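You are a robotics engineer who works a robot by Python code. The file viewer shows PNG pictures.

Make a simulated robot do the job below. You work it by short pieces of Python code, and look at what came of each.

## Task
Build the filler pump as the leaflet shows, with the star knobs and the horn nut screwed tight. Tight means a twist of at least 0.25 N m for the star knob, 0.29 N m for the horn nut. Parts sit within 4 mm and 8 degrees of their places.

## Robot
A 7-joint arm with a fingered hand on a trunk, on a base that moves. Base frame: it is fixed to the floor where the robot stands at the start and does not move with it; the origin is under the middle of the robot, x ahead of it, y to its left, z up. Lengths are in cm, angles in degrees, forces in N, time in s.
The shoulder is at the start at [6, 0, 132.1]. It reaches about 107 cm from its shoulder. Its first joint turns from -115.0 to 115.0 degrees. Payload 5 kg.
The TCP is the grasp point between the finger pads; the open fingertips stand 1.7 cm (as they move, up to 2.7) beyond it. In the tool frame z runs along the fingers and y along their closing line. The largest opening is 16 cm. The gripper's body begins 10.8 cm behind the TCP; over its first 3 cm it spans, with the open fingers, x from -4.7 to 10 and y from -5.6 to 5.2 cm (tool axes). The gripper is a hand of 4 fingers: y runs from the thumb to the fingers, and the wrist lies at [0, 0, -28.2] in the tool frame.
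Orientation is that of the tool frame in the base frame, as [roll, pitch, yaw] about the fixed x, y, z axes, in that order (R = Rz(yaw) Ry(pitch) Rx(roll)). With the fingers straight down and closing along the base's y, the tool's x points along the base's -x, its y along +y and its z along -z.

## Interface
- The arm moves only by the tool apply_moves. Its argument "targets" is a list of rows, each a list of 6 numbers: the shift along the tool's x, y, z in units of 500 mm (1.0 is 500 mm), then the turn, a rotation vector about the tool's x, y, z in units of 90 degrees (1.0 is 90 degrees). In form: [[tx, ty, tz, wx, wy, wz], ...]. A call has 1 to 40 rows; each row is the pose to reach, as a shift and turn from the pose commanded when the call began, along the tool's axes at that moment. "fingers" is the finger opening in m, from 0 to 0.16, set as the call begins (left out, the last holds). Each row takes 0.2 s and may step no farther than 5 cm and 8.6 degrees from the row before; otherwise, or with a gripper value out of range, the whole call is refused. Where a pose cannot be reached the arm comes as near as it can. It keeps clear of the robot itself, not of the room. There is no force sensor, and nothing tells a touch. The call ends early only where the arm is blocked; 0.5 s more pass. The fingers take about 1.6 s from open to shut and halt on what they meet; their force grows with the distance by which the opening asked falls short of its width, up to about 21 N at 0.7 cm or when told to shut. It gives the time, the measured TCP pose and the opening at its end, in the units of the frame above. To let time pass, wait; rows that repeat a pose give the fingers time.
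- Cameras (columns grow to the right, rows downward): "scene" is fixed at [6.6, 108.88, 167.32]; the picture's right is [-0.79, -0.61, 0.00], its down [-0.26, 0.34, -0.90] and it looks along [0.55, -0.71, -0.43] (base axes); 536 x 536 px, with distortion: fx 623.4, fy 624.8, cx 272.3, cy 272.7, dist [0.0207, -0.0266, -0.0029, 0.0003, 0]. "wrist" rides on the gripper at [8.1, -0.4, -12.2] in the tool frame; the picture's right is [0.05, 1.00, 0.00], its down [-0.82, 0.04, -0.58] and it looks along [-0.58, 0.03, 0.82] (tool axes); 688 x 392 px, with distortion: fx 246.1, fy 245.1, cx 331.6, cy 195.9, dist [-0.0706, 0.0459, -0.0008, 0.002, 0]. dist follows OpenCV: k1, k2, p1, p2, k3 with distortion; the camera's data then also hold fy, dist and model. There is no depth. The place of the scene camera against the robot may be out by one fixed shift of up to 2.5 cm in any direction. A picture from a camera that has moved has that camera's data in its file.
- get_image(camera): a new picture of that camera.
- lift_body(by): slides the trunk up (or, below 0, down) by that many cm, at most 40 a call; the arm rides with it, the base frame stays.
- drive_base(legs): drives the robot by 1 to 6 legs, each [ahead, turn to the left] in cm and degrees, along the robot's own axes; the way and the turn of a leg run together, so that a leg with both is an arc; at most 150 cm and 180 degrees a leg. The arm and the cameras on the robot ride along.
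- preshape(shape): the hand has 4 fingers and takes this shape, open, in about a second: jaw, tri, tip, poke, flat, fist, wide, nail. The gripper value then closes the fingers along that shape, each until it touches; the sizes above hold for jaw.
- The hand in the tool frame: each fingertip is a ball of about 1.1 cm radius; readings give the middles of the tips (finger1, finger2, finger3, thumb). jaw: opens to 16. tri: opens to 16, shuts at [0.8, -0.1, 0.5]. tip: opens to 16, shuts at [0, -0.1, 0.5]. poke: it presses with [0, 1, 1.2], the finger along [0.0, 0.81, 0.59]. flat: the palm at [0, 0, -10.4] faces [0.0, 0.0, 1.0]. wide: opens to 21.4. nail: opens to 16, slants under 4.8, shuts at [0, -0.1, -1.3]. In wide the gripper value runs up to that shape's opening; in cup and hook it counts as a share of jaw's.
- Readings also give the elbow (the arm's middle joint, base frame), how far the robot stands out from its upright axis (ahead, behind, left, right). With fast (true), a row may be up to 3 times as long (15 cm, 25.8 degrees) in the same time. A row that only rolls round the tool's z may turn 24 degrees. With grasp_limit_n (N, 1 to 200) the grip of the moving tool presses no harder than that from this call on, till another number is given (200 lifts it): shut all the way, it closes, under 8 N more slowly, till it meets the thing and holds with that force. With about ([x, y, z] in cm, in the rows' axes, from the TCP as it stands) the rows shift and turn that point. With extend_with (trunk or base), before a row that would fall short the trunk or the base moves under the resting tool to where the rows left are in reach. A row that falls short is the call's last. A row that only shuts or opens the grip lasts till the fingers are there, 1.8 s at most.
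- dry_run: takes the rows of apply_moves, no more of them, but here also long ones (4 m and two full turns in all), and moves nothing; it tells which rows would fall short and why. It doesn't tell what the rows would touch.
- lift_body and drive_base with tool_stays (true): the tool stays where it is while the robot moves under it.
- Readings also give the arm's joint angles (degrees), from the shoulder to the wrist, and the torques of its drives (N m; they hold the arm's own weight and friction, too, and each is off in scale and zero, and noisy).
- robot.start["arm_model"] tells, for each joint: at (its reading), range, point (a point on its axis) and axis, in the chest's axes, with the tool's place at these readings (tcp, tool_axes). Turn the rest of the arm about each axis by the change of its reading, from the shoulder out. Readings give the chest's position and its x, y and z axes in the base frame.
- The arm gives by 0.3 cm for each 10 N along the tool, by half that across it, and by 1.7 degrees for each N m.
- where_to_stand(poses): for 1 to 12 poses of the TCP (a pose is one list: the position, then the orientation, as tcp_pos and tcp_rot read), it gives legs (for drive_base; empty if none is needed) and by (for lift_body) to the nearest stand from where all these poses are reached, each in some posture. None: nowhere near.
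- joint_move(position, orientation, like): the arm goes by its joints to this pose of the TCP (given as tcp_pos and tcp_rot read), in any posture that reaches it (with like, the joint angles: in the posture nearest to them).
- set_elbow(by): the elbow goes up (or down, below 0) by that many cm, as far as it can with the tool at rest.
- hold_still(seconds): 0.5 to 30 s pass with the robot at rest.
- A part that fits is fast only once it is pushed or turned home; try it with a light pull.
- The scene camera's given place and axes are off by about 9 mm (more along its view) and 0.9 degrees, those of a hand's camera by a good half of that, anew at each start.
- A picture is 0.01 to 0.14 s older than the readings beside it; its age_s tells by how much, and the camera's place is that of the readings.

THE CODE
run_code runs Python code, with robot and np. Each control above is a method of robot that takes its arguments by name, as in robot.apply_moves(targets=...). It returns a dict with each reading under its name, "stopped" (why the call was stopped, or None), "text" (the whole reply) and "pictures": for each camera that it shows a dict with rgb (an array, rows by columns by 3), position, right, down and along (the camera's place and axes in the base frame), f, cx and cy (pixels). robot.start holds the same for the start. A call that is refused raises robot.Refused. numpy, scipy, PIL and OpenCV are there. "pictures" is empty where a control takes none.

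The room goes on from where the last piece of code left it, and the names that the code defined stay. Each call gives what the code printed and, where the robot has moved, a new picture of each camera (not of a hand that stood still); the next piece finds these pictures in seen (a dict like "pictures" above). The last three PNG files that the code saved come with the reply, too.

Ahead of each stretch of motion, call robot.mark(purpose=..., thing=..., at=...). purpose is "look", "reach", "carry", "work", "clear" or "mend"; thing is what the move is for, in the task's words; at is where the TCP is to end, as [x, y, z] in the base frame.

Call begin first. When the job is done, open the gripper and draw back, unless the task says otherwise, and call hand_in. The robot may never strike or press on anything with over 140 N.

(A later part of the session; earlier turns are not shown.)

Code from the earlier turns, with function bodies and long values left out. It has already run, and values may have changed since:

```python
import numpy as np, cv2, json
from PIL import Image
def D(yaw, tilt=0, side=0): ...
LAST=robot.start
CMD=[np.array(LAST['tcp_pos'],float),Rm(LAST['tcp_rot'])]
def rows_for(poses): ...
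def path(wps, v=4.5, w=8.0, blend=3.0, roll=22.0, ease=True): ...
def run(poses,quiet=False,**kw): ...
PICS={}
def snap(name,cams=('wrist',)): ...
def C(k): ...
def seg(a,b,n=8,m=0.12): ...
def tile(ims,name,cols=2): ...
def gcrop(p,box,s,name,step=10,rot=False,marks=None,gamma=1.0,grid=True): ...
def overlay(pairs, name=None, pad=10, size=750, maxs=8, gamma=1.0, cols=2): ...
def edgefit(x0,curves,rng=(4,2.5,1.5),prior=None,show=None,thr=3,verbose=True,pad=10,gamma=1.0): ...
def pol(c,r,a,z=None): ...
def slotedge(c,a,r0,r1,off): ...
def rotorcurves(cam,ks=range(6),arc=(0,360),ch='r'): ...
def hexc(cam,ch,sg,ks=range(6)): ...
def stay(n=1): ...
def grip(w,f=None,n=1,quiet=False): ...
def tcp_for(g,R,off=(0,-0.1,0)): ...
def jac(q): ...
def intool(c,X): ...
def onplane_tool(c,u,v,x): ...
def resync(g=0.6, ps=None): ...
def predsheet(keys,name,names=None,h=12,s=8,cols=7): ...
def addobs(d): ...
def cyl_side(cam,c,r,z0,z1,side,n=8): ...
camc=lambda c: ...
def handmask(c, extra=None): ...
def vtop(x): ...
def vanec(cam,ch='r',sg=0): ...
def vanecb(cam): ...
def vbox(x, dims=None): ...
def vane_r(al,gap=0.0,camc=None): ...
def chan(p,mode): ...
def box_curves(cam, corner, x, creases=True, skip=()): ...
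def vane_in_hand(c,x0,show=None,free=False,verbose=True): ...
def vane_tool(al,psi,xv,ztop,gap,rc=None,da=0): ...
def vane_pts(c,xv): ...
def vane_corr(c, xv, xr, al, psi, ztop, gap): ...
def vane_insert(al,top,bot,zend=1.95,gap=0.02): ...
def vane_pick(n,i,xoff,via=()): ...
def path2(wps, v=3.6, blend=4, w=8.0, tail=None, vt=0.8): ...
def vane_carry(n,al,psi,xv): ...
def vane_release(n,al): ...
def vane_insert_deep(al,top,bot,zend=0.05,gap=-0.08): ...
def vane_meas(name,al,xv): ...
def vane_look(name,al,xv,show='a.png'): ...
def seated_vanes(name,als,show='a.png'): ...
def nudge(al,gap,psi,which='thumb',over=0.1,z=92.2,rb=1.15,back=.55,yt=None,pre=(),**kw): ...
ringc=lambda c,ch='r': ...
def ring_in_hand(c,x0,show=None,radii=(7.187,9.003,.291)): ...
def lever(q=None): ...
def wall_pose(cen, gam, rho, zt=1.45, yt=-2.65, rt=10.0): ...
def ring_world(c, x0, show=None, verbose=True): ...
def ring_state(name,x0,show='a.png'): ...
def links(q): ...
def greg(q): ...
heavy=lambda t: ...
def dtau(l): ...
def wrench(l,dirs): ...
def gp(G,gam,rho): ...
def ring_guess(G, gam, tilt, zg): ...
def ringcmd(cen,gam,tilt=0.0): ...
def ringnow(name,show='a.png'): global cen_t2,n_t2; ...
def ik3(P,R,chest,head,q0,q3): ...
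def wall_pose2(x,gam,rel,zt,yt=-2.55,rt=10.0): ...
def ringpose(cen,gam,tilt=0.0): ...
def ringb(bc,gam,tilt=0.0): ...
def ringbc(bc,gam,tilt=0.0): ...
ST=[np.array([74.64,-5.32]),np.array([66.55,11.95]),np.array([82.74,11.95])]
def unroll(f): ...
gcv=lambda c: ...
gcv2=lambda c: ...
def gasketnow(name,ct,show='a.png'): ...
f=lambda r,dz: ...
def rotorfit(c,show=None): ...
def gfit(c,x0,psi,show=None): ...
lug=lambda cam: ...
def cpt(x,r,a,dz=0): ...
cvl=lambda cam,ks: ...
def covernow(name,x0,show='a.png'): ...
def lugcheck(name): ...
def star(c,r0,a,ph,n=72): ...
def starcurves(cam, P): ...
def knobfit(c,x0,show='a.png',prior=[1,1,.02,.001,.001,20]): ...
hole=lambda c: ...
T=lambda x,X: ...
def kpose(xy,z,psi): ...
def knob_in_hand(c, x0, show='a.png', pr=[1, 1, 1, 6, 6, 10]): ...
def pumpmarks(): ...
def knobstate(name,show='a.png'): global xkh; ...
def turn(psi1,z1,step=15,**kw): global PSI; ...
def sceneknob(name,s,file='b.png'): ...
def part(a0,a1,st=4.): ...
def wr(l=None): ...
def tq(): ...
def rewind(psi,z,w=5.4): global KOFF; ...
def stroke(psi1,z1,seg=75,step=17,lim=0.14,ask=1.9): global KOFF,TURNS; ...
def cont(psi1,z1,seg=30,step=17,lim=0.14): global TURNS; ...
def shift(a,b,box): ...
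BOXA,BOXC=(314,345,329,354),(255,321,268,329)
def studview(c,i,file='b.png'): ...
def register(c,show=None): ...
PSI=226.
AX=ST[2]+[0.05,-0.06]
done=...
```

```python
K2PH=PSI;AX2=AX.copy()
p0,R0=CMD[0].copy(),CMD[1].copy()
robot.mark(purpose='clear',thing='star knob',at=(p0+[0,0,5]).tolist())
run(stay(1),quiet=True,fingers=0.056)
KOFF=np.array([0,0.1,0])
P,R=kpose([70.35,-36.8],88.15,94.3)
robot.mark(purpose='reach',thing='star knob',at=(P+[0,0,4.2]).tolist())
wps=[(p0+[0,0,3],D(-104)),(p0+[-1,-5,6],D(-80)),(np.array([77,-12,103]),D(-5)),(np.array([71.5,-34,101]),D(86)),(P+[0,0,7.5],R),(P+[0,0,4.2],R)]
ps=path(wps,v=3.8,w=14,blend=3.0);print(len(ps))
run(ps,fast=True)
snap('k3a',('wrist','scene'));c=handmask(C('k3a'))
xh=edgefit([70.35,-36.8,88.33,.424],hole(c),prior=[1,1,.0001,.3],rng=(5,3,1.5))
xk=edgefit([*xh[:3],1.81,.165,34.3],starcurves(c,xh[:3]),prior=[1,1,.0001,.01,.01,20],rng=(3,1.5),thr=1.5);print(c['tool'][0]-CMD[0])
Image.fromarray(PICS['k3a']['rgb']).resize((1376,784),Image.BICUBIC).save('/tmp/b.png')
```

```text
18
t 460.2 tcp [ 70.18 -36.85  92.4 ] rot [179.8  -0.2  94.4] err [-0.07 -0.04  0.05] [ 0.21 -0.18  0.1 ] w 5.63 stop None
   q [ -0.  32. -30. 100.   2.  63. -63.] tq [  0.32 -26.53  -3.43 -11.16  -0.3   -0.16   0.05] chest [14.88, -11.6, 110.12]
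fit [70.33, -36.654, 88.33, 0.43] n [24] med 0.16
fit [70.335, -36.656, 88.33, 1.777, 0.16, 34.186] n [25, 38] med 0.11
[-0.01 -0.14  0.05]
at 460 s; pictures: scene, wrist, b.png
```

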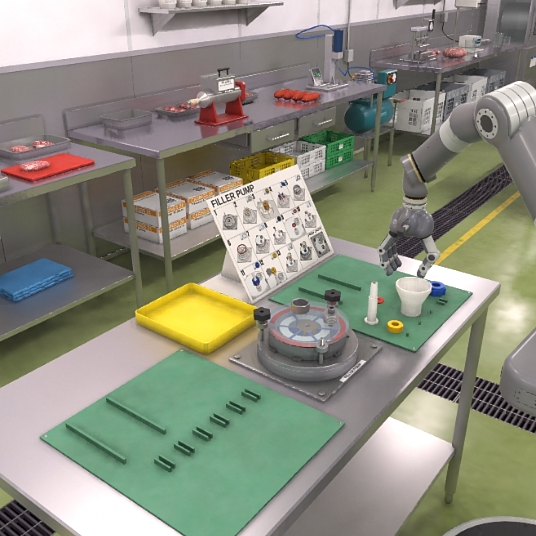

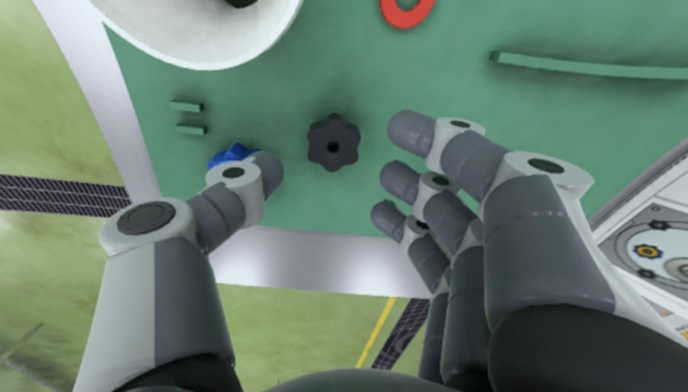

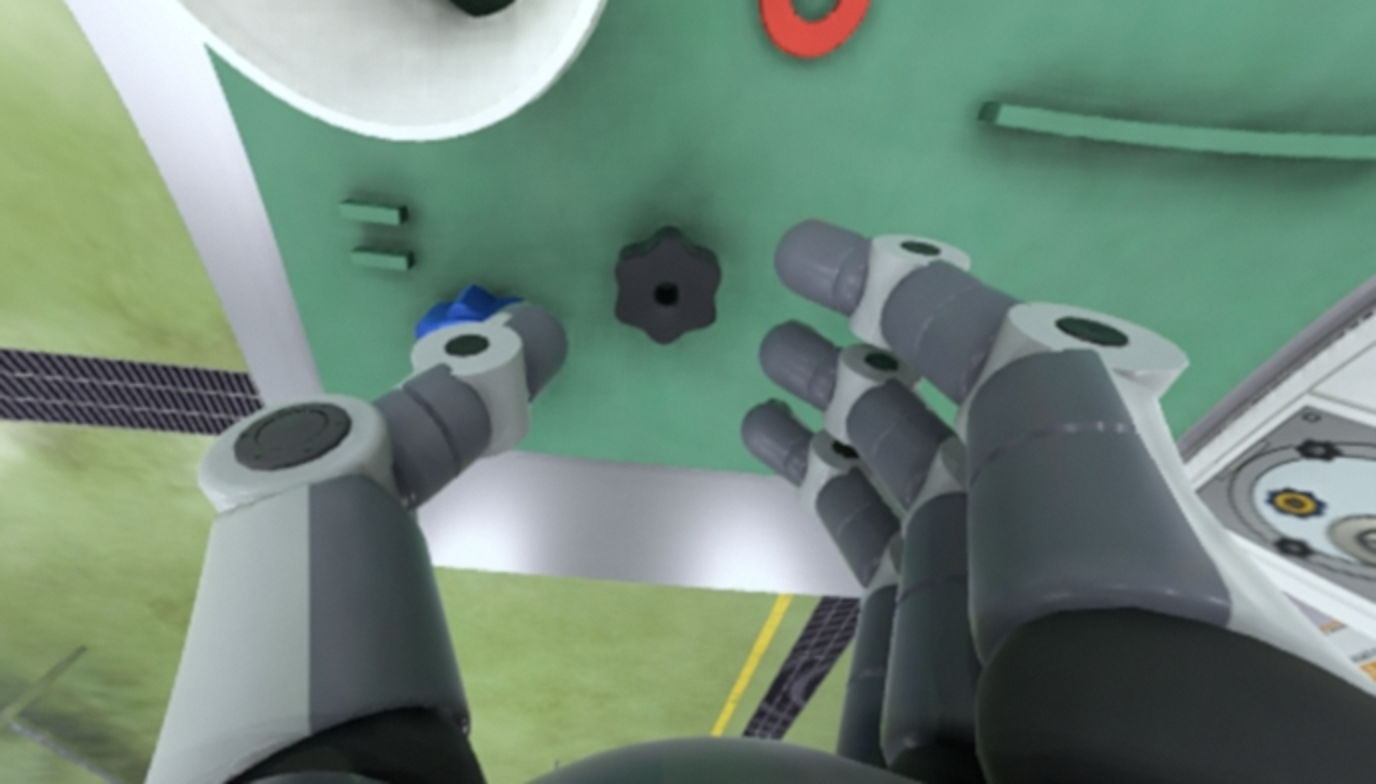

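```python
KOFF=np.array([0,0.1,0])
P,R=kpose([70.35,-36.72],88.12,94.3)
robot.mark(purpose='reach',thing='star knob',at=P.tolist())
run(path2([(P+[0,0,1.3],R),(P,R)],v=1.8,blend=1.2,vt=0.45))
grip(1.9,200,n=1)
KOFF=np.array([0,0.3,0]);ZH=95.97+0.6+2.6
P2,R2=kpose(ST[1],ZH,242)
robot.mark(purpose='carry',thing='star knob',at=P2.tolist())
ps=path2([(P+[0.3,0,8],R),(np.array([71.5,-33,102.5]),D(110)),(np.array([69,-8,103.5]),D(180)),(P2+[0.2,-2.5,3.8],D(237)),(P2+[0,0,0.9],R2),(P2,R2)],v=4.0,w=8.2,blend=3.0,vt=0.45)
print(len(ps),robot.dry_run(targets=rows_for(ps))['text'])
run(ps);PSI=242.
xkh=np.array([0.1,.35,-.35,0,0,0.]);c=knobstate('k3b');print(LAST["joints allow a turn about the tool's z of"])
studview(c,1);off=register(c)
```

```text
t 461.9 tcp [ 70.1  -36.71  88.09] rot [179.8  -0.2  94.5] err [-0.15  0.02 -0.03] [ 0.21 -0.18  0.2 ] w 5.63 stop None
   q [ -0.  36. -30. 102.   8.  57. -64.] tq [  0.87 -27.5   -3.82 -10.95  -0.35  -0.14   0.03] chest [14.87, -11.62, 110.11]
t 463.2 tcp [ 70.1  -36.73  88.13] rot [179.8  -0.2  94.4] err [-0.15 -0.    0.01] [ 0.21 -0.18  0.1 ] w 2.72 stop None
   q [ -0.  36. -30. 102.   8.  57. -64.] tq [  0.46 -27.29  -3.8  -10.92  -0.34  -0.06  -0.01] chest [14.87, -11.61, 110.11]
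   tips [[3.08, 1.49, 0.26], [0.0, 3.12, 0.69], [-3.01, 1.53, 0.46], [-0.04, -2.21, 0.22]]
24 every row is in reach
fingertips at the last pose, as now bent (base frame): [[64.0, 9.9, 98.9], [64.0, 13.3, 98.5], [66.8, 15.2, 98.8], [68.6, 10.8, 99.0]]
t 468.5 tcp [66.61 11.86 99.2 ] rot [ 179.9    0.1 -118. ] err [-0.2   0.05  0.03] [0.14 0.04 0.  ] w 2.38 stop None
   q [ -28.   19.    4.  104.  -20.   67. -141.] tq [  0.77 -24.41   0.76 -12.36  -0.26  -0.15   0.  ] chest [14.86, -11.6, 110.13]
fit [0.105, 0.288, -0.277, -1.872, -1.729, 1.477] n [24, 22, 27, 20, 9] med 0.26
  top [66.34 11.85 99.46] hub z 96.58 F [-1.] dtau [ 0.22 -0.65  0.02  0.89  0.06 -0.14  0.01] [[3.02, 1.52, 0.38], [-0.02, 2.91, 0.81], [-3.04, 1.38, 0.42], [0.02, -2.46, 0.38]]
[360.0, -30.0]
hub [66.3  11.97 96.66] need [ 0.25 -0.02]
fit [0.035, -0.088, 0.061] n [21, 22, 31, 48] med 0.23
at 468 s; pictures: scene, wrist, a.png, b.png
```

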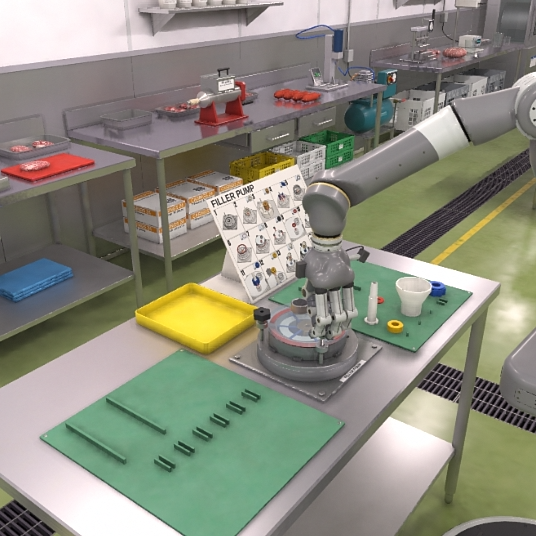

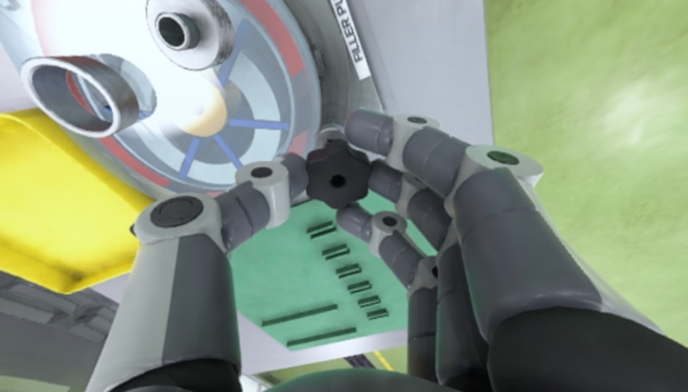

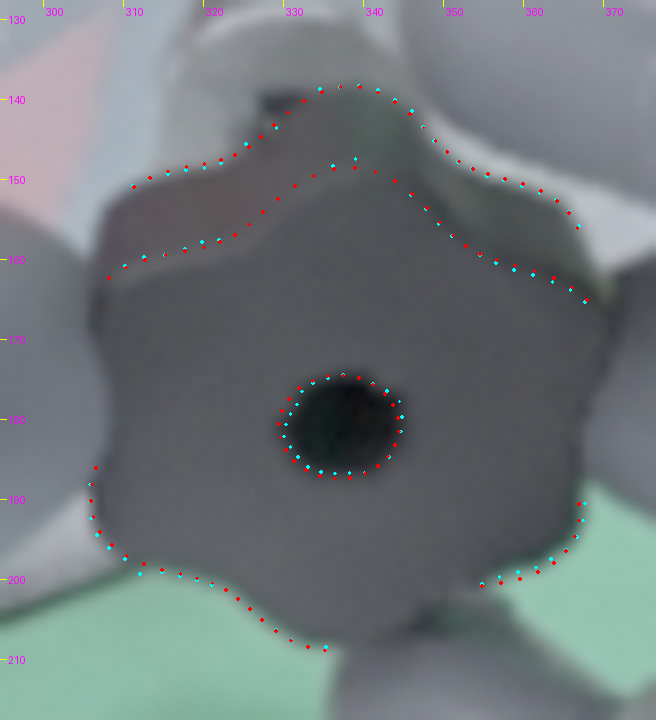

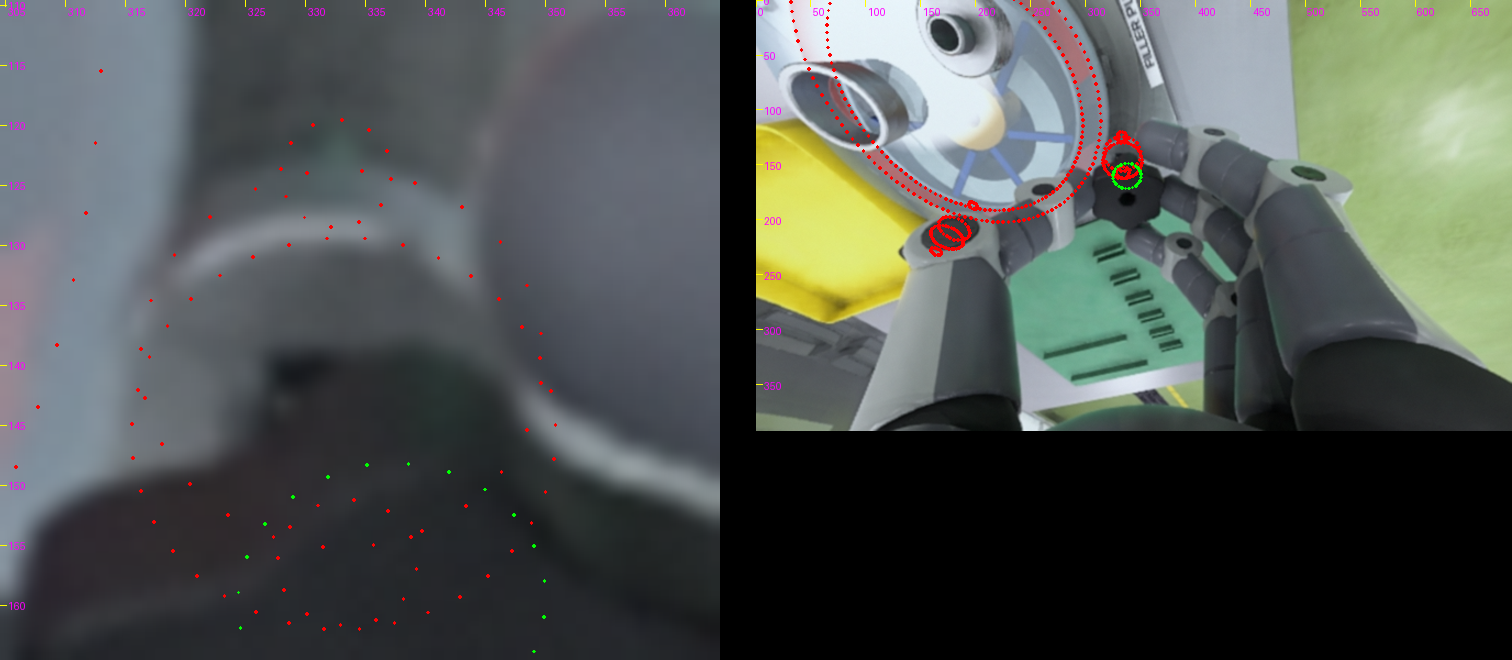

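```python
AX=ST[1]+[0.16,-0.12]
robot.mark(purpose='carry',thing='star knob',at=[*ST[1],97.3])
run([kpose(AX,z,ps) for z,ps in ((98.95,242),(98.65,240),(98.4,236),(98.15,232))]);PSI=232.
c=knobstate('k3c',None);print(wr()[0])
```

```text
t 469.7 tcp [66.78 11.67 98.18] rot [ 179.8    0.1 -127.9] err [-0.17  0.02  0.03] [0.2 0.1 0.1] w 2.36 stop None
   q [ -29.   20.    3.  104.  -19.   66. -132.] tq [  1.18 -24.01   0.52 -12.83  -0.46  -0.05  -0.04] chest [14.87, -11.59, 110.13]
fit [0.113, 0.293, -0.289, -1.528, -1.971, 1.581] n [24, 23, 25, 20, 9] med 0.27
  top [66.47 11.72 98.43] hub z 95.55 F [-0.6] dtau [ 0.63  0.16 -0.12  0.3  -0.14 -0.03 -0.03] [[3.02, 1.52, 0.38], [-0.02, 2.91, 0.81], [-3.04, 1.38, 0.42], [0.02, -2.46, 0.38]]
[ 0.12 -0.68 -0.44  0.03]
at 470 s; pictures: scene, wrist
```

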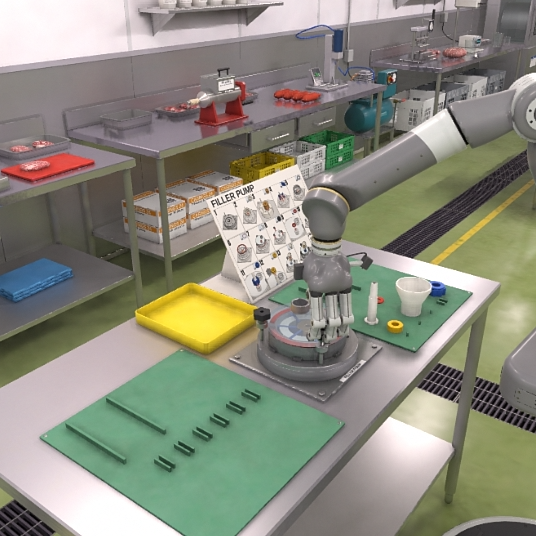

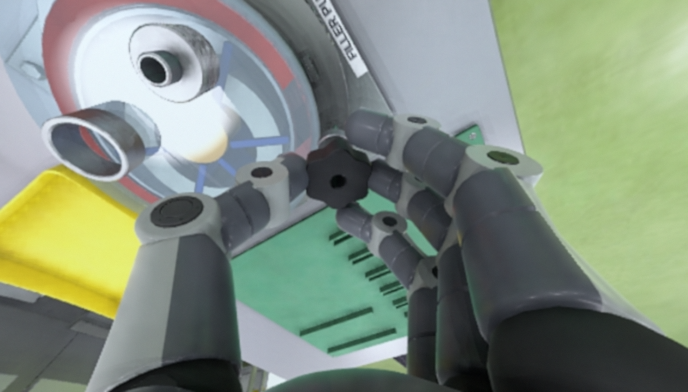

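```python
robot.mark(purpose='work',thing='star knob',at=[*ST[1],96.8])
run([kpose(AX,z,PSI) for z in (97.85,97.55,97.35,97.2)],quiet=True);print(wr()[0],LAST['tcp_pos'])
TURNS=0;KOFF=np.array([0,0.3,0]);AX=ST[1]+[0.12,-0.08]
done=cont(-104,97.12,seg=360,step=20);print(LAST['joint angles'],LAST['chest position'],LAST['elbow'])
c=knobstate('k3d',None)
assert (c['tool'][0]+c['tool'][1]@xkh[:3])[2]<97.72
rewind(256,97.2);done=stroke(-104,97.08,seg=360,step=21)
rewind(256,97.07);done=stroke(-104,96.95,seg=360,step=21)
c=knobstate('k3e')
```

```text
[ 0.27 -0.34 -5.84 -0.04] [66.8, 11.75, 97.35]
 psi -104 turned 336 t 474.9 tq 0.05 F [ 0.67 -0.22 -0.8  -0.05] j7 161.3 w 2.39
[-85.0, 44.7, -74.8, 104.1, 22.9, 82.3, 161.3] [14.86, -11.6, 110.09] [29.1, 14.74, 136.76]
fit [0.105, 0.174, -0.293, -4.198, -1.659, 1.842] n [22, 22, 26, 19, 9] med 0.28
  top [66.6  11.7  97.66] hub z 94.78 F [-0.3] dtau [ 0.5   1.19 -0.4  -0.03  0.01 -0.    0.05] [[3.02, 1.52, 0.38], [-0.05, 2.8, 0.67], [-3.04, 1.38, 0.42], [-0.01, -2.58, 0.44]]
 psi -104 turned 696 t 486.1 tq 0.05 F [-3.24  0.61  4.44 -0.05] j7 160.7 w 2.39
 psi -104 turned 1056 t 497.1 tq 0.08 F [-1.82  0.18  2.38 -0.08] j7 159.8 w 2.49
fit [0.138, 0.254, -0.287, -4.129, -1.726, 2.845] n [23, 24, 29, 18, 9] med 0.27
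  top [66.64 11.82 97.31] hub z 94.43 F [0.9] dtau [-0.14  0.22 -0.43 -0.34 -0.03  0.59  0.08] [[3.02, 1.37, 0.37], [-0.06, 2.94, 0.78], [-2.92, 1.41, 0.26], [0.03, -2.46, 0.41]]
at 497 s; pictures: scene, wrist, a.png
```

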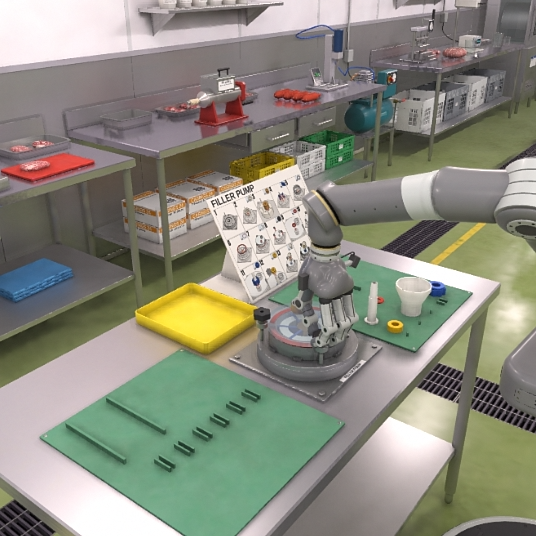

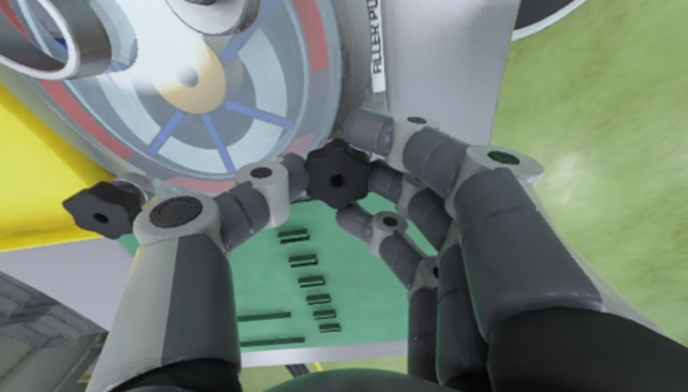

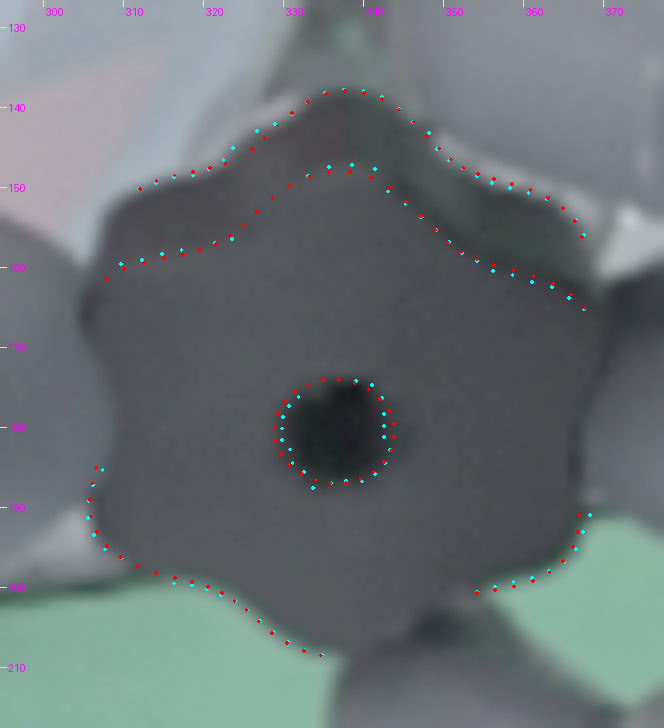

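```python
rewind(256,96.94);done=stroke(76,96.88,seg=360,step=21,lim=0.16)
if not done: done=cont(-104,96.82,seg=60,lim=0.16)
c=knobstate('k3f')
```

```text
psi 76 turned 1236 t 506.5 tq 0.05 F [ 0.56 -3.68 -0.72 -0.04] j7 13.3 w 2.45
 psi 16 turned 1296 t 507.9 tq 0.06 F [-3.31 -4.55  3.45 -0.06] j7 66.4 w 2.45
 psi -44 turned 1356 t 509.2 tq 0.08 F [-3.97 -1.93  5.54 -0.07] j7 114.9 w 2.5
 psi -104 turned 1416 t 510.8 tq 0.08 F [-2.71  0.68  2.61 -0.08] j7 158.8 w 2.52
fit [0.141, 0.28, -0.369, -3.419, -1.251, 2.861] n [21, 25, 30, 18, 9] med 0.28
  top [66.66 11.76 97.16] hub z 94.28 F [0.6] dtau [-0.72  0.2  -0.28 -0.22  0.06  0.82  0.08] [[3.03, 1.34, 0.27], [-0.05, 2.86, 0.71], [-3.01, 1.48, 0.44], [0.01, -2.46, 0.38]]
at 511 s; pictures: scene, wrist, a.png
```

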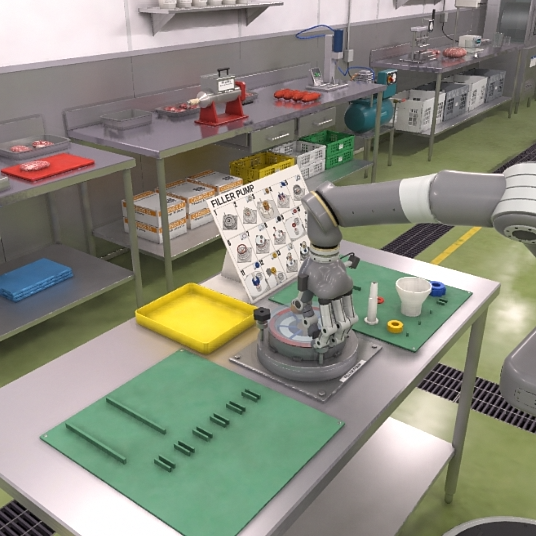

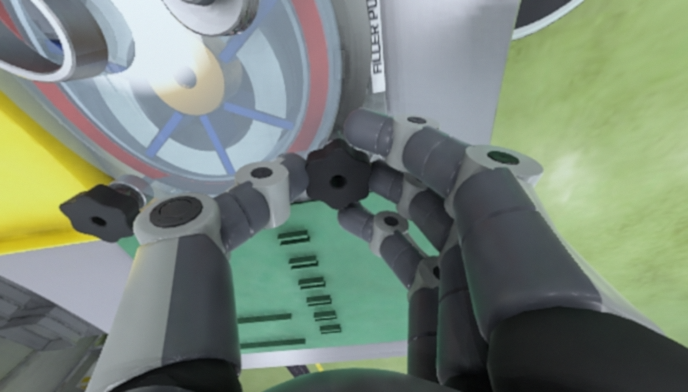

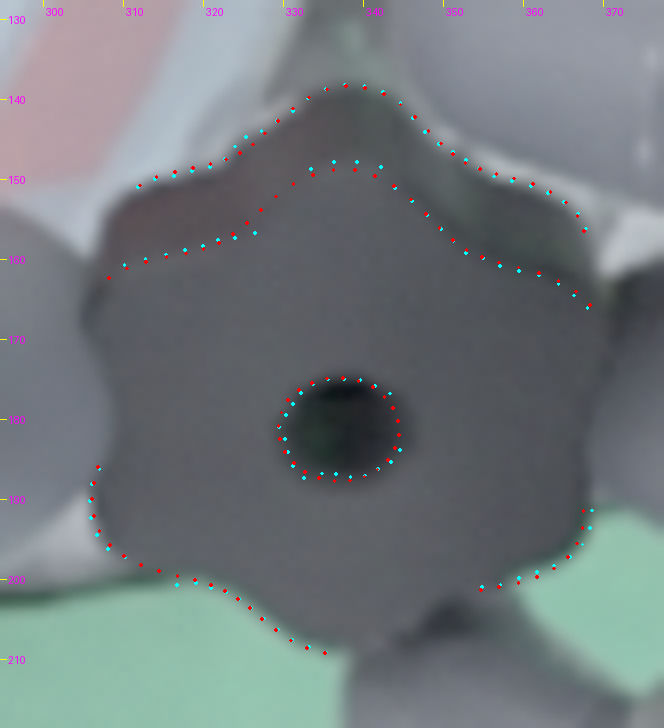

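```python
rewind(196,96.85)
done=stroke(136,96.82,seg=60,step=17,lim=0.16)
if not done: done=cont(-14,96.76,seg=30,lim=0.2)
c=knobstate('k3g')
```

```text
psi 136 turned 1476 t 518.6 tq 0.02 F [ 2.14 -1.33 -2.25 -0.02] j7 -42.6 w 2.53
 psi 106 turned 1506 t 519.6 tq 0.17 F [ 1.76 -2.3  -1.58 -0.17] j7 -14.7 w 2.5
 psi 76 turned 1536 t 520.5 tq 0.25 F [-0.68 -3.45 -0.76 -0.25] j7 12.1 w 2.48
fit [0.087, 0.354, -0.357, -3.34, -2.309, 5.944] n [24, 24, 30, 20, 9] med 0.2
  top [66.65 12.2  97.21] hub z 94.33 F [-2.9] dtau [ 1.82  0.48 -1.56  1.62 -0.51  0.23  0.25] [[2.96, 1.5, 0.32], [-0.01, 2.99, 0.71], [-2.95, 1.3, 0.3], [0.05, -2.41, 0.36]]
at 521 s; pictures: scene, wrist, a.png
```

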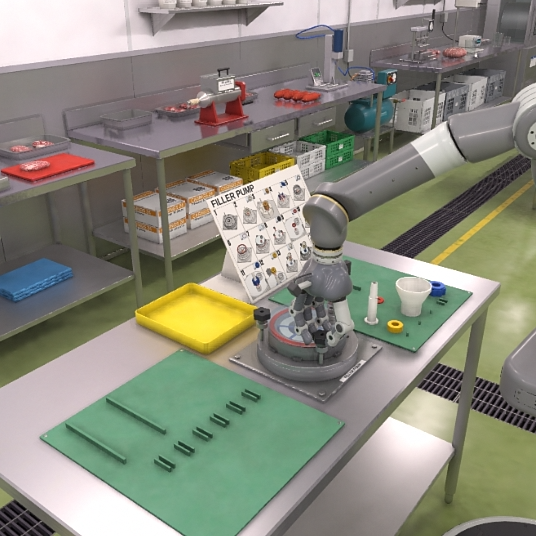

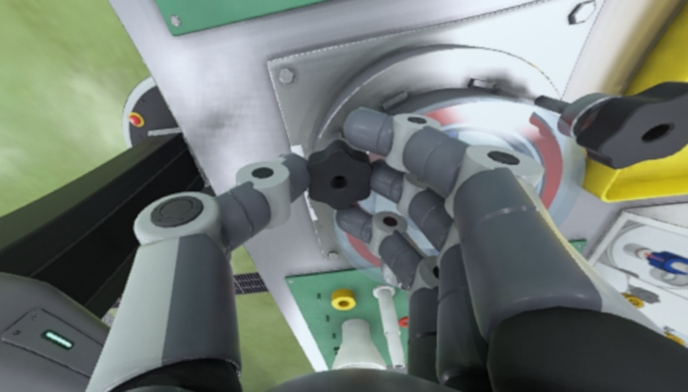

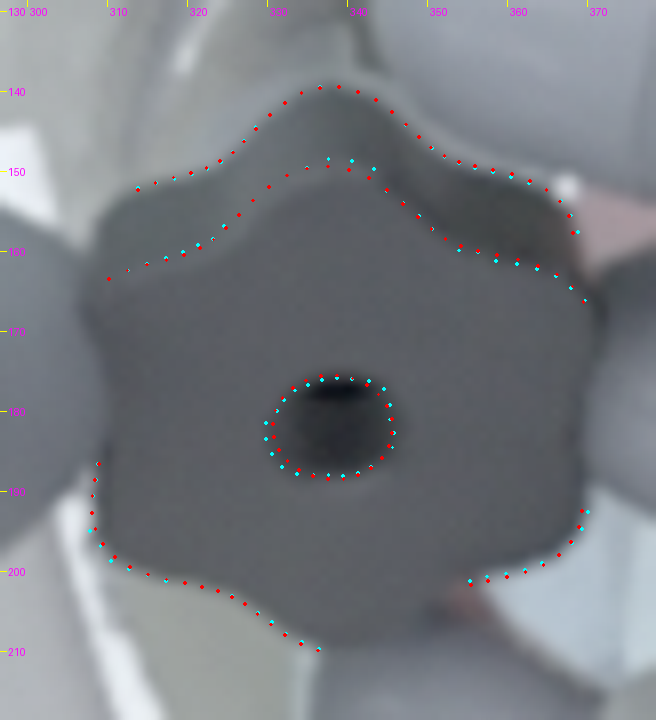

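```python
def tighten(target,name,step=15,maxn=8,lagmax=16):
    global TURNS,xkh
    for k in range(maxn):
        TURNS+=step;turn(PSI-step,CMD[0][2],17,quiet=True)
        snap(name);c=handmask(C(name));xkh=knob_in_hand(c,xkh,None)
        print(' psi',PSI,'turned',TURNS,'tq',tq().round(2),'lag',xkh[5].round(1),'F',wr()[0],LAST['fingertips'])
        if tq()>=target or xkh[5]>lagmax: break
    return c
c=tighten(0.40,'k3h')
snap('k3h',('wrist','scene'));gcrop(PICS['k3h'],(270,110,410,240),6,'a.png',10,gamma=.6);
```

```text
fit [0.157, 0.345, -0.353, -3.484, -2.226, 8.885] n [24, 25, 30, 20, 9] med 0.19
 psi 61.0 turned 1551.0 tq 0.41 lag 8.9 F [-0.52 -3.05  0.56 -0.41] [[2.96, 1.5, 0.32], [-0.01, 2.99, 0.71], [-2.95, 1.3, 0.3], [0.05, -2.41, 0.36]]
at 521 s; pictures: scene, wrist, a.png
```

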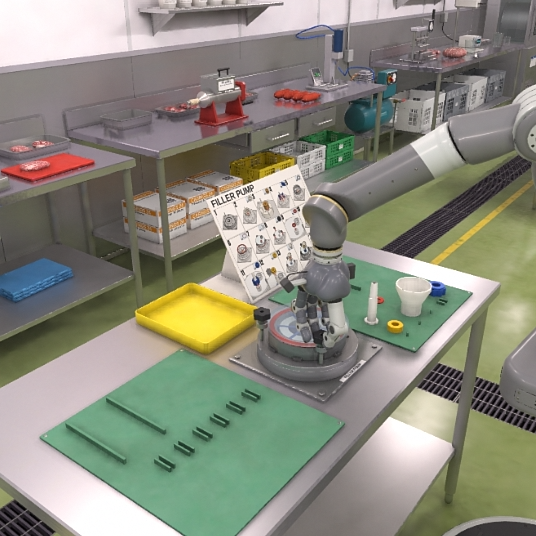

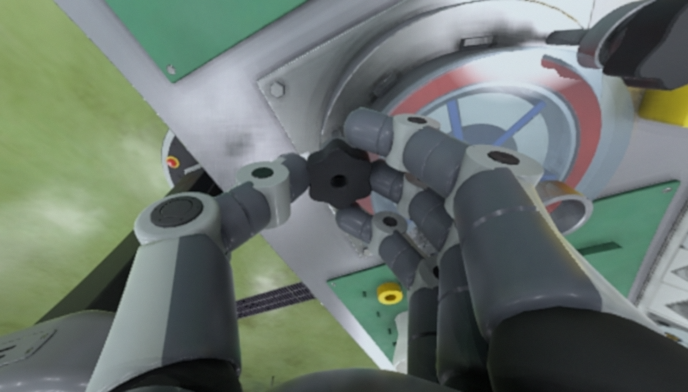

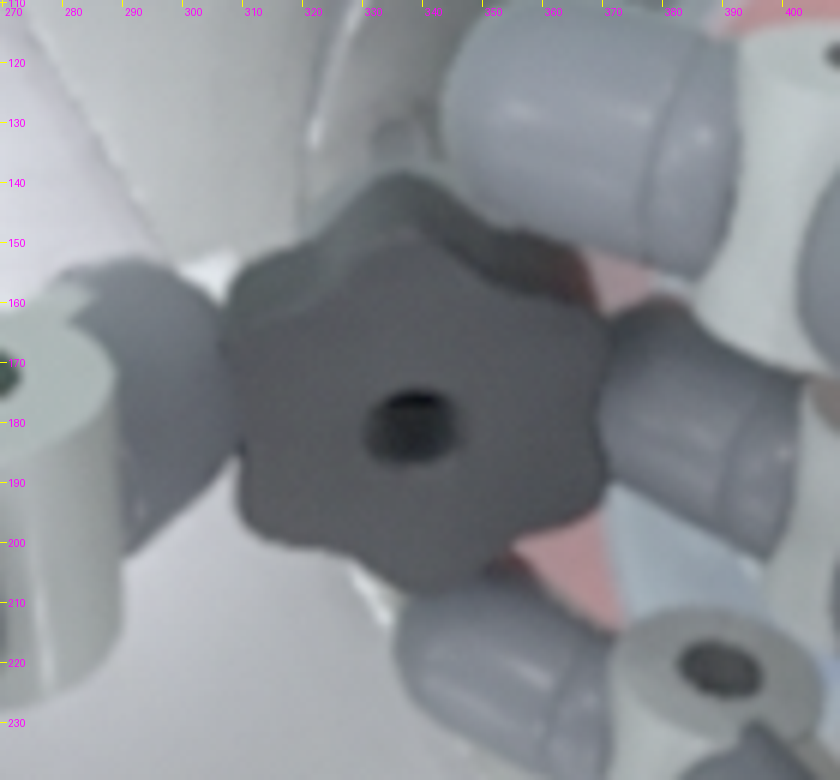

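```python
c=tighten(0.45,'k3i',step=8,maxn=1)
```

```text
fit [0.204, 0.342, -0.362, -2.86, -0.945, 10.462] n [24, 24, 27, 20, 9] med 0.23
 psi 53.0 turned 1559.0 tq 0.42 lag 10.5 F [-1.82 -3.55  1.69 -0.42] [[2.96, 1.5, 0.32], [-0.01, 2.99, 0.71], [-2.95, 1.3, 0.3], [0.05, -2.41, 0.36]]
at 522 s; pictures: scene, wrist
```

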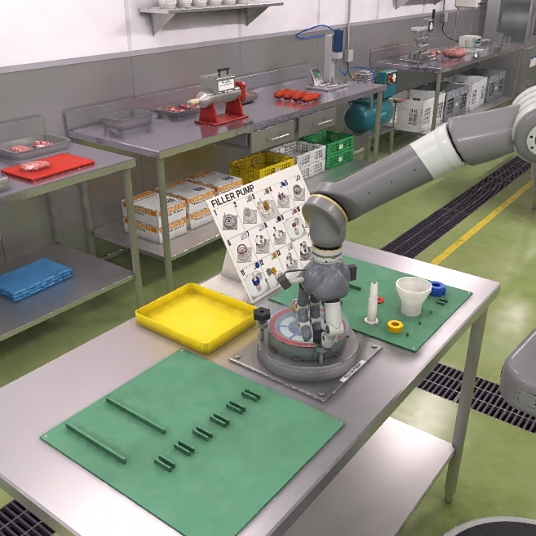

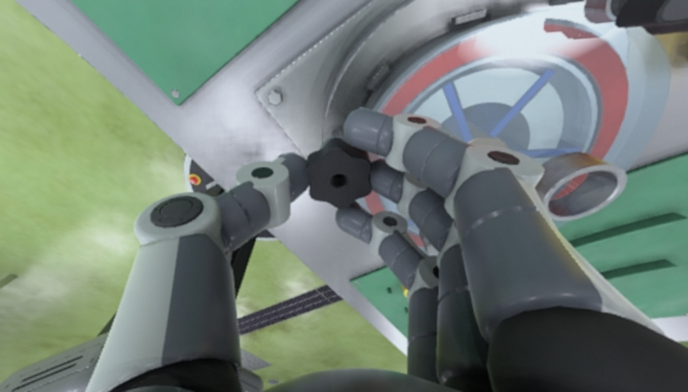

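```python
K3PH=PSI+10.5;AX3=AX.copy()
def hop(ax,psi,z=96.85,lift=3.6):
    global AX,PSI,KOFF
    p0,R0=CMD[0].copy(),CMD[1].copy()
    robot.mark(purpose='clear',thing='star knob',at=(p0+[0,0,lift]).tolist())
    run(stay(1),quiet=True,fingers=0.056)
    KOFF=np.array([0,0.2,0]);P,R=kpose(ax,z,psi)
    robot.mark(purpose='reach',thing='star knob',at=P.tolist())
    run(path2([(p0+[0,0,lift],D(PSI+(psi-PSI)*.08)),(P+[0,0,lift],D(PSI+(psi-PSI)*.97)),(P+[0,0,1.2],R),(P,R)],v=3.2,w=8.2,blend=2,vt=0.6))
    AX=np.array(ax);PSI=psi
hop(ST[2]+[0.05,-0.06],133.7)
xkh=np.array([0.1,.25,-.35,-2,-1,0.]);c=knobstate('k2g')
```

```text
t 526.5 tcp [82.54 11.83 96.89] rot [-179.9    0.1  133.5] err [-0.11  0.08  0.04] [-0.14  0.   -0.2 ] w 5.58 stop None
   q [-36.  42. -16.  72. -12.  80. -52.] tq [  0.16 -32.78  -2.13 -12.83  -0.24  -0.19   0.04] chest [14.89, -11.68, 110.06]
fit [0.094, 0.225, -0.39, -2.801, -1.12, -0.75] n [24, 25, 24, 20, 7] med 0.21
  top [82.59 12.09 97.24] hub z 94.36 F [-1.4] dtau [-0.39  0.23  0.02  0.92  0.14 -0.1   0.05] [[3.08, 3.84, 0.74], [-0.02, 3.96, 0.57], [-2.93, 3.79, 0.6], [-0.01, -4.0, 0.42]]
at 526 s; pictures: scene, wrist, a.png
```

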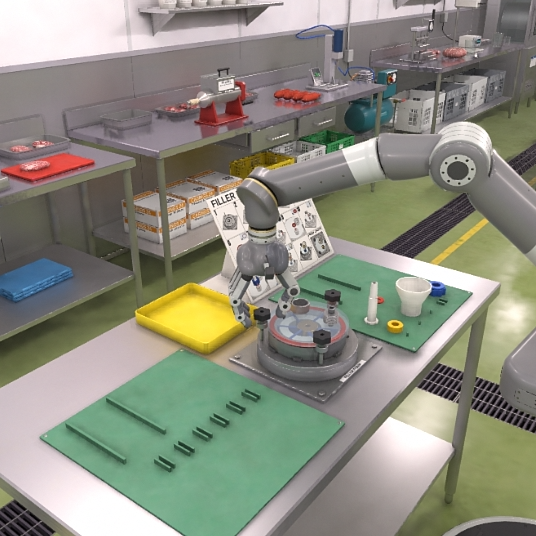

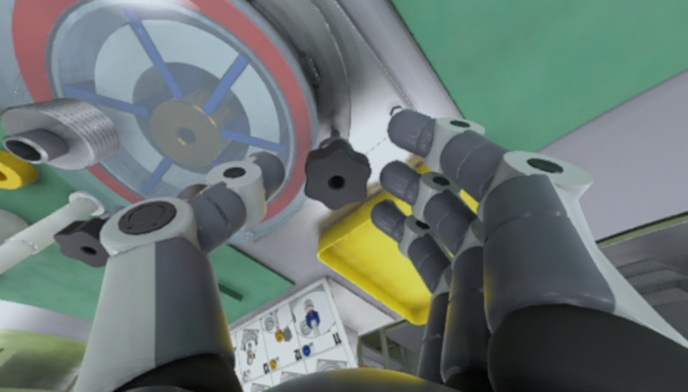

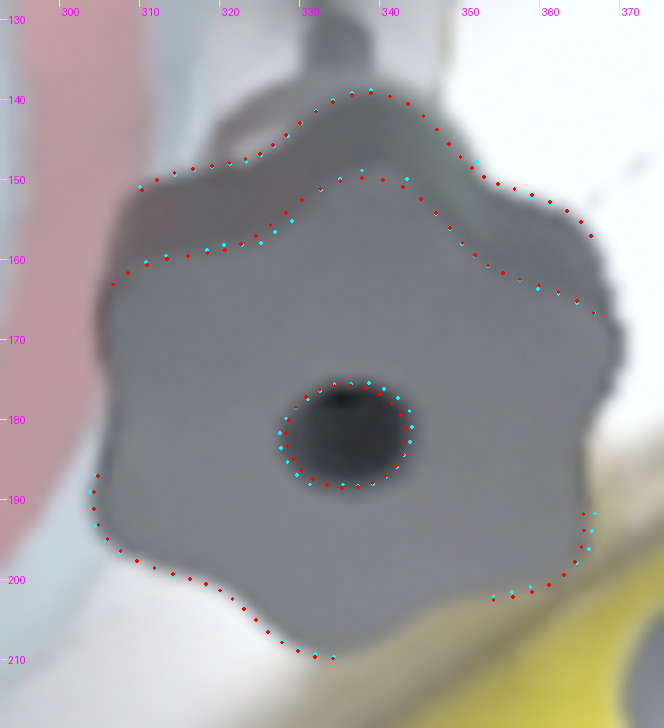

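```python
robot.mark(purpose='work',thing='star knob',at=[*ST[2],96.8])
TURNS=1415
done=stroke(PSI-45,96.82,seg=60,step=17,lim=0.16)
if not done: done=cont(PSI-120,96.78,seg=30,lim=0.2)
c=tighten(0.40,'k2h',step=13,lagmax=12)
```

```text
psi 89 turned 1460 t 529.2 tq 0.09 F [ 1.3  -2.01 -0.84 -0.08] j7 -11.9 w 2.54
 psi 59 turned 1490 t 530.2 tq 0.08 F [-2.16 -4.41  0.56 -0.08] j7 14.1 w 2.47
 psi 29 turned 1520 t 531.2 tq 0.26 F [-1.41 -2.78  1.   -0.26] j7 40.0 w 2.41
fit [0.129, 0.401, -0.144, 1.646, -1.153, 4.944] n [19, 29, 27, 20, 6] med 0.3
 psi 15.699999999999989 turned 1533.0 tq 0.32 lag 4.9 F [ 0.14 -2.16  0.84 -0.32] [[2.92, 1.26, 0.28], [0.04, 2.95, 0.7], [-3.03, 1.27, 0.37], [-0.01, -2.4, 0.34]]
fit [0.248, 0.395, -0.273, 1.107, 0.388, 8.192] n [24, 29, 21, 20, 9] med 0.23
 psi 2.6999999999999886 turned 1546.0 tq 0.34 lag 8.2 F [ 0.41 -2.47  2.66 -0.34] [[2.92, 1.26, 0.28], [0.04, 2.95, 0.7], [-3.03, 1.27, 0.37], [-0.01, -2.4, 0.34]]
fit [0.352, 0.363, -0.307, 1.169, 0.986, 11.508] n [24, 23, 23, 20, 9] med 0.27
 psi -10.300000000000011 turned 1559.0 tq 0.47 lag 11.5 F [ 0.19 -2.87  1.82 -0.47] [[2.92, 1.26, 0.28], [0.04, 2.95, 0.7], [-3.03, 1.27, 0.37], [-0.01, -2.4, 0.34]]
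at 533 s; pictures: scene, wrist
```

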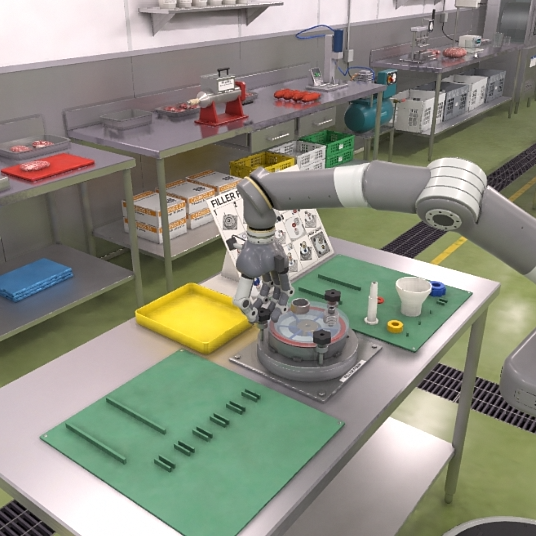

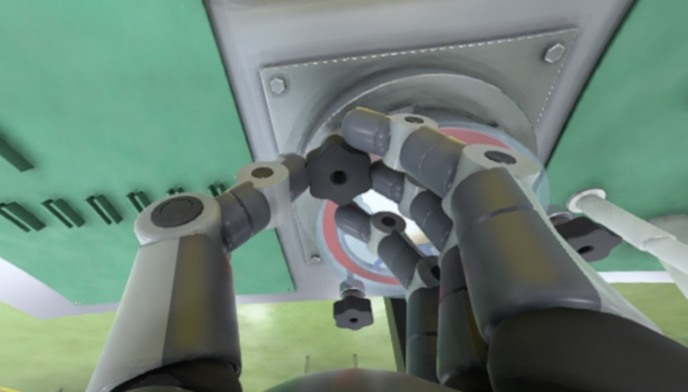

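```python
hop(np.array([74.74,-5.40]),114.,lift=3.8)
xkh=np.array([0.1,.25,-.35,-2,-1,0.]);c=knobstate('k1u')
```

```text
t 539.3 tcp [74.53 -5.28 96.84] rot [179.9  -0.2 114.1] err [-0.03  0.2  -0.01] [ 0.22 -0.01  0.1 ] w 5.56 stop None
   q [-32.  26. -26. 100.  -5.  67. -46.] tq [  0.44 -25.07  -2.34 -12.02  -0.24  -0.2    0.04] chest [14.74, -11.73, 110.09]
fit [0.222, 0.133, -0.417, -4.496, -1.656, 5.992] n [21, 6, 30, 20, 9] med 0.17
  top [74.49 -5.08 97.21] hub z 94.33 F [-1.6] dtau [-0.11  1.04  0.12  0.44  0.1  -0.1   0.05] [[3.02, 3.81, 0.6], [0.0, 3.94, 0.63], [-3.05, 3.83, 0.6], [-0.04, -4.1, 0.36]]
at 539 s; pictures: scene, wrist, a.png
```

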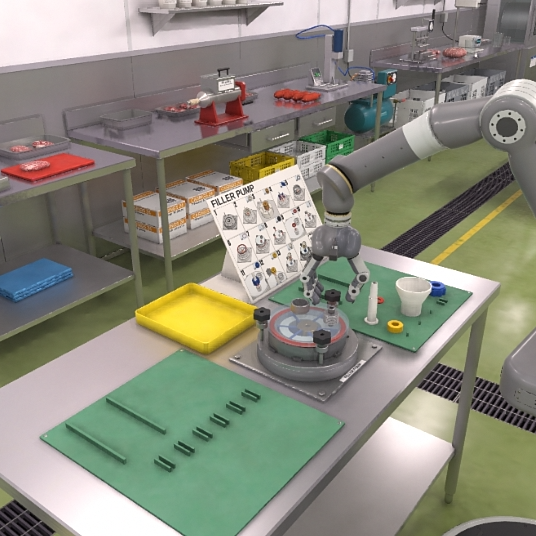

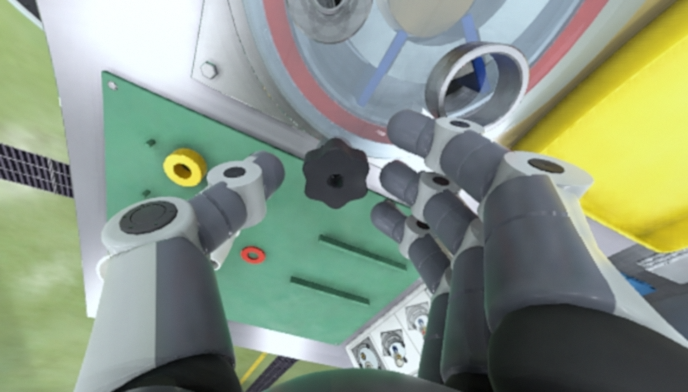

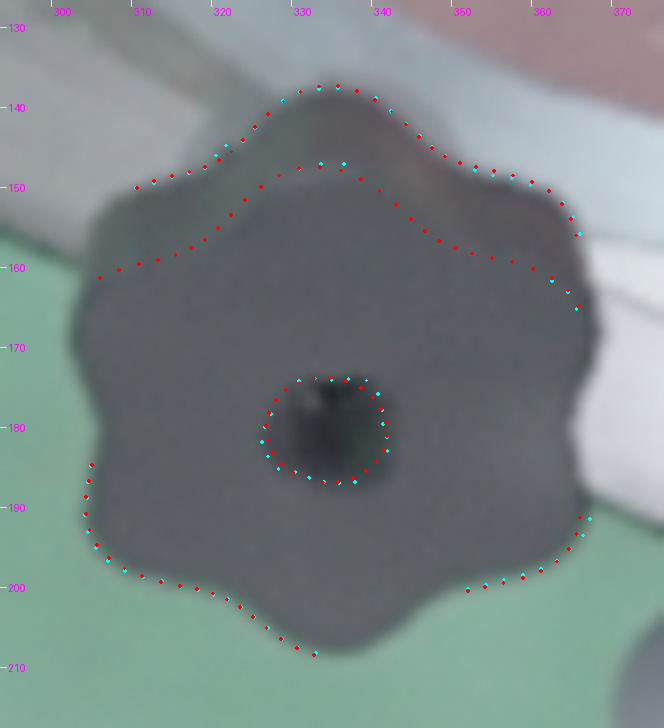

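```python
robot.mark(purpose='work',thing='star knob',at=[*ST[0],96.8])
AX=AX+[-0.06,0.03];PSI=119.5;KOFF=np.array([0,0.25,0])
run([kpose(AX,96.83,PSI),kpose(AX,96.83,PSI)],quiet=True,fingers=0.019)
TURNS=1470
done=stroke(PSI-40,96.8,seg=60,step=17,lim=0.18)
if not done: done=cont(PSI-90,96.78,seg=30,lim=0.19)
c=tighten(0.40,'k1v',step=13,lagmax=12)
```

```text
psi 80 turned 1510 t 542.1 tq 0.17 F [ 2.07 -0.75 -1.06 -0.17] j7 -15.5 w 2.44
 psi 50 turned 1540 t 543.1 tq 0.43 F [ 4.52  0.18  0.61 -0.43] j7 10.3 w 2.51
fit [0.346, 0.428, -0.353, 0.261, 0.52, 10.53] n [18, 23, 15, 17, 7] med 0.17
 psi 36.5 turned 1553.0 tq 0.53 lag 10.5 F [ 3.75 -0.89 -0.77 -0.52] [[2.99, 1.54, 0.34], [-0.01, 3.08, 0.73], [-2.96, 1.54, 0.28], [-0.04, -2.32, 0.37]]
at 544 s; pictures: scene, wrist
```

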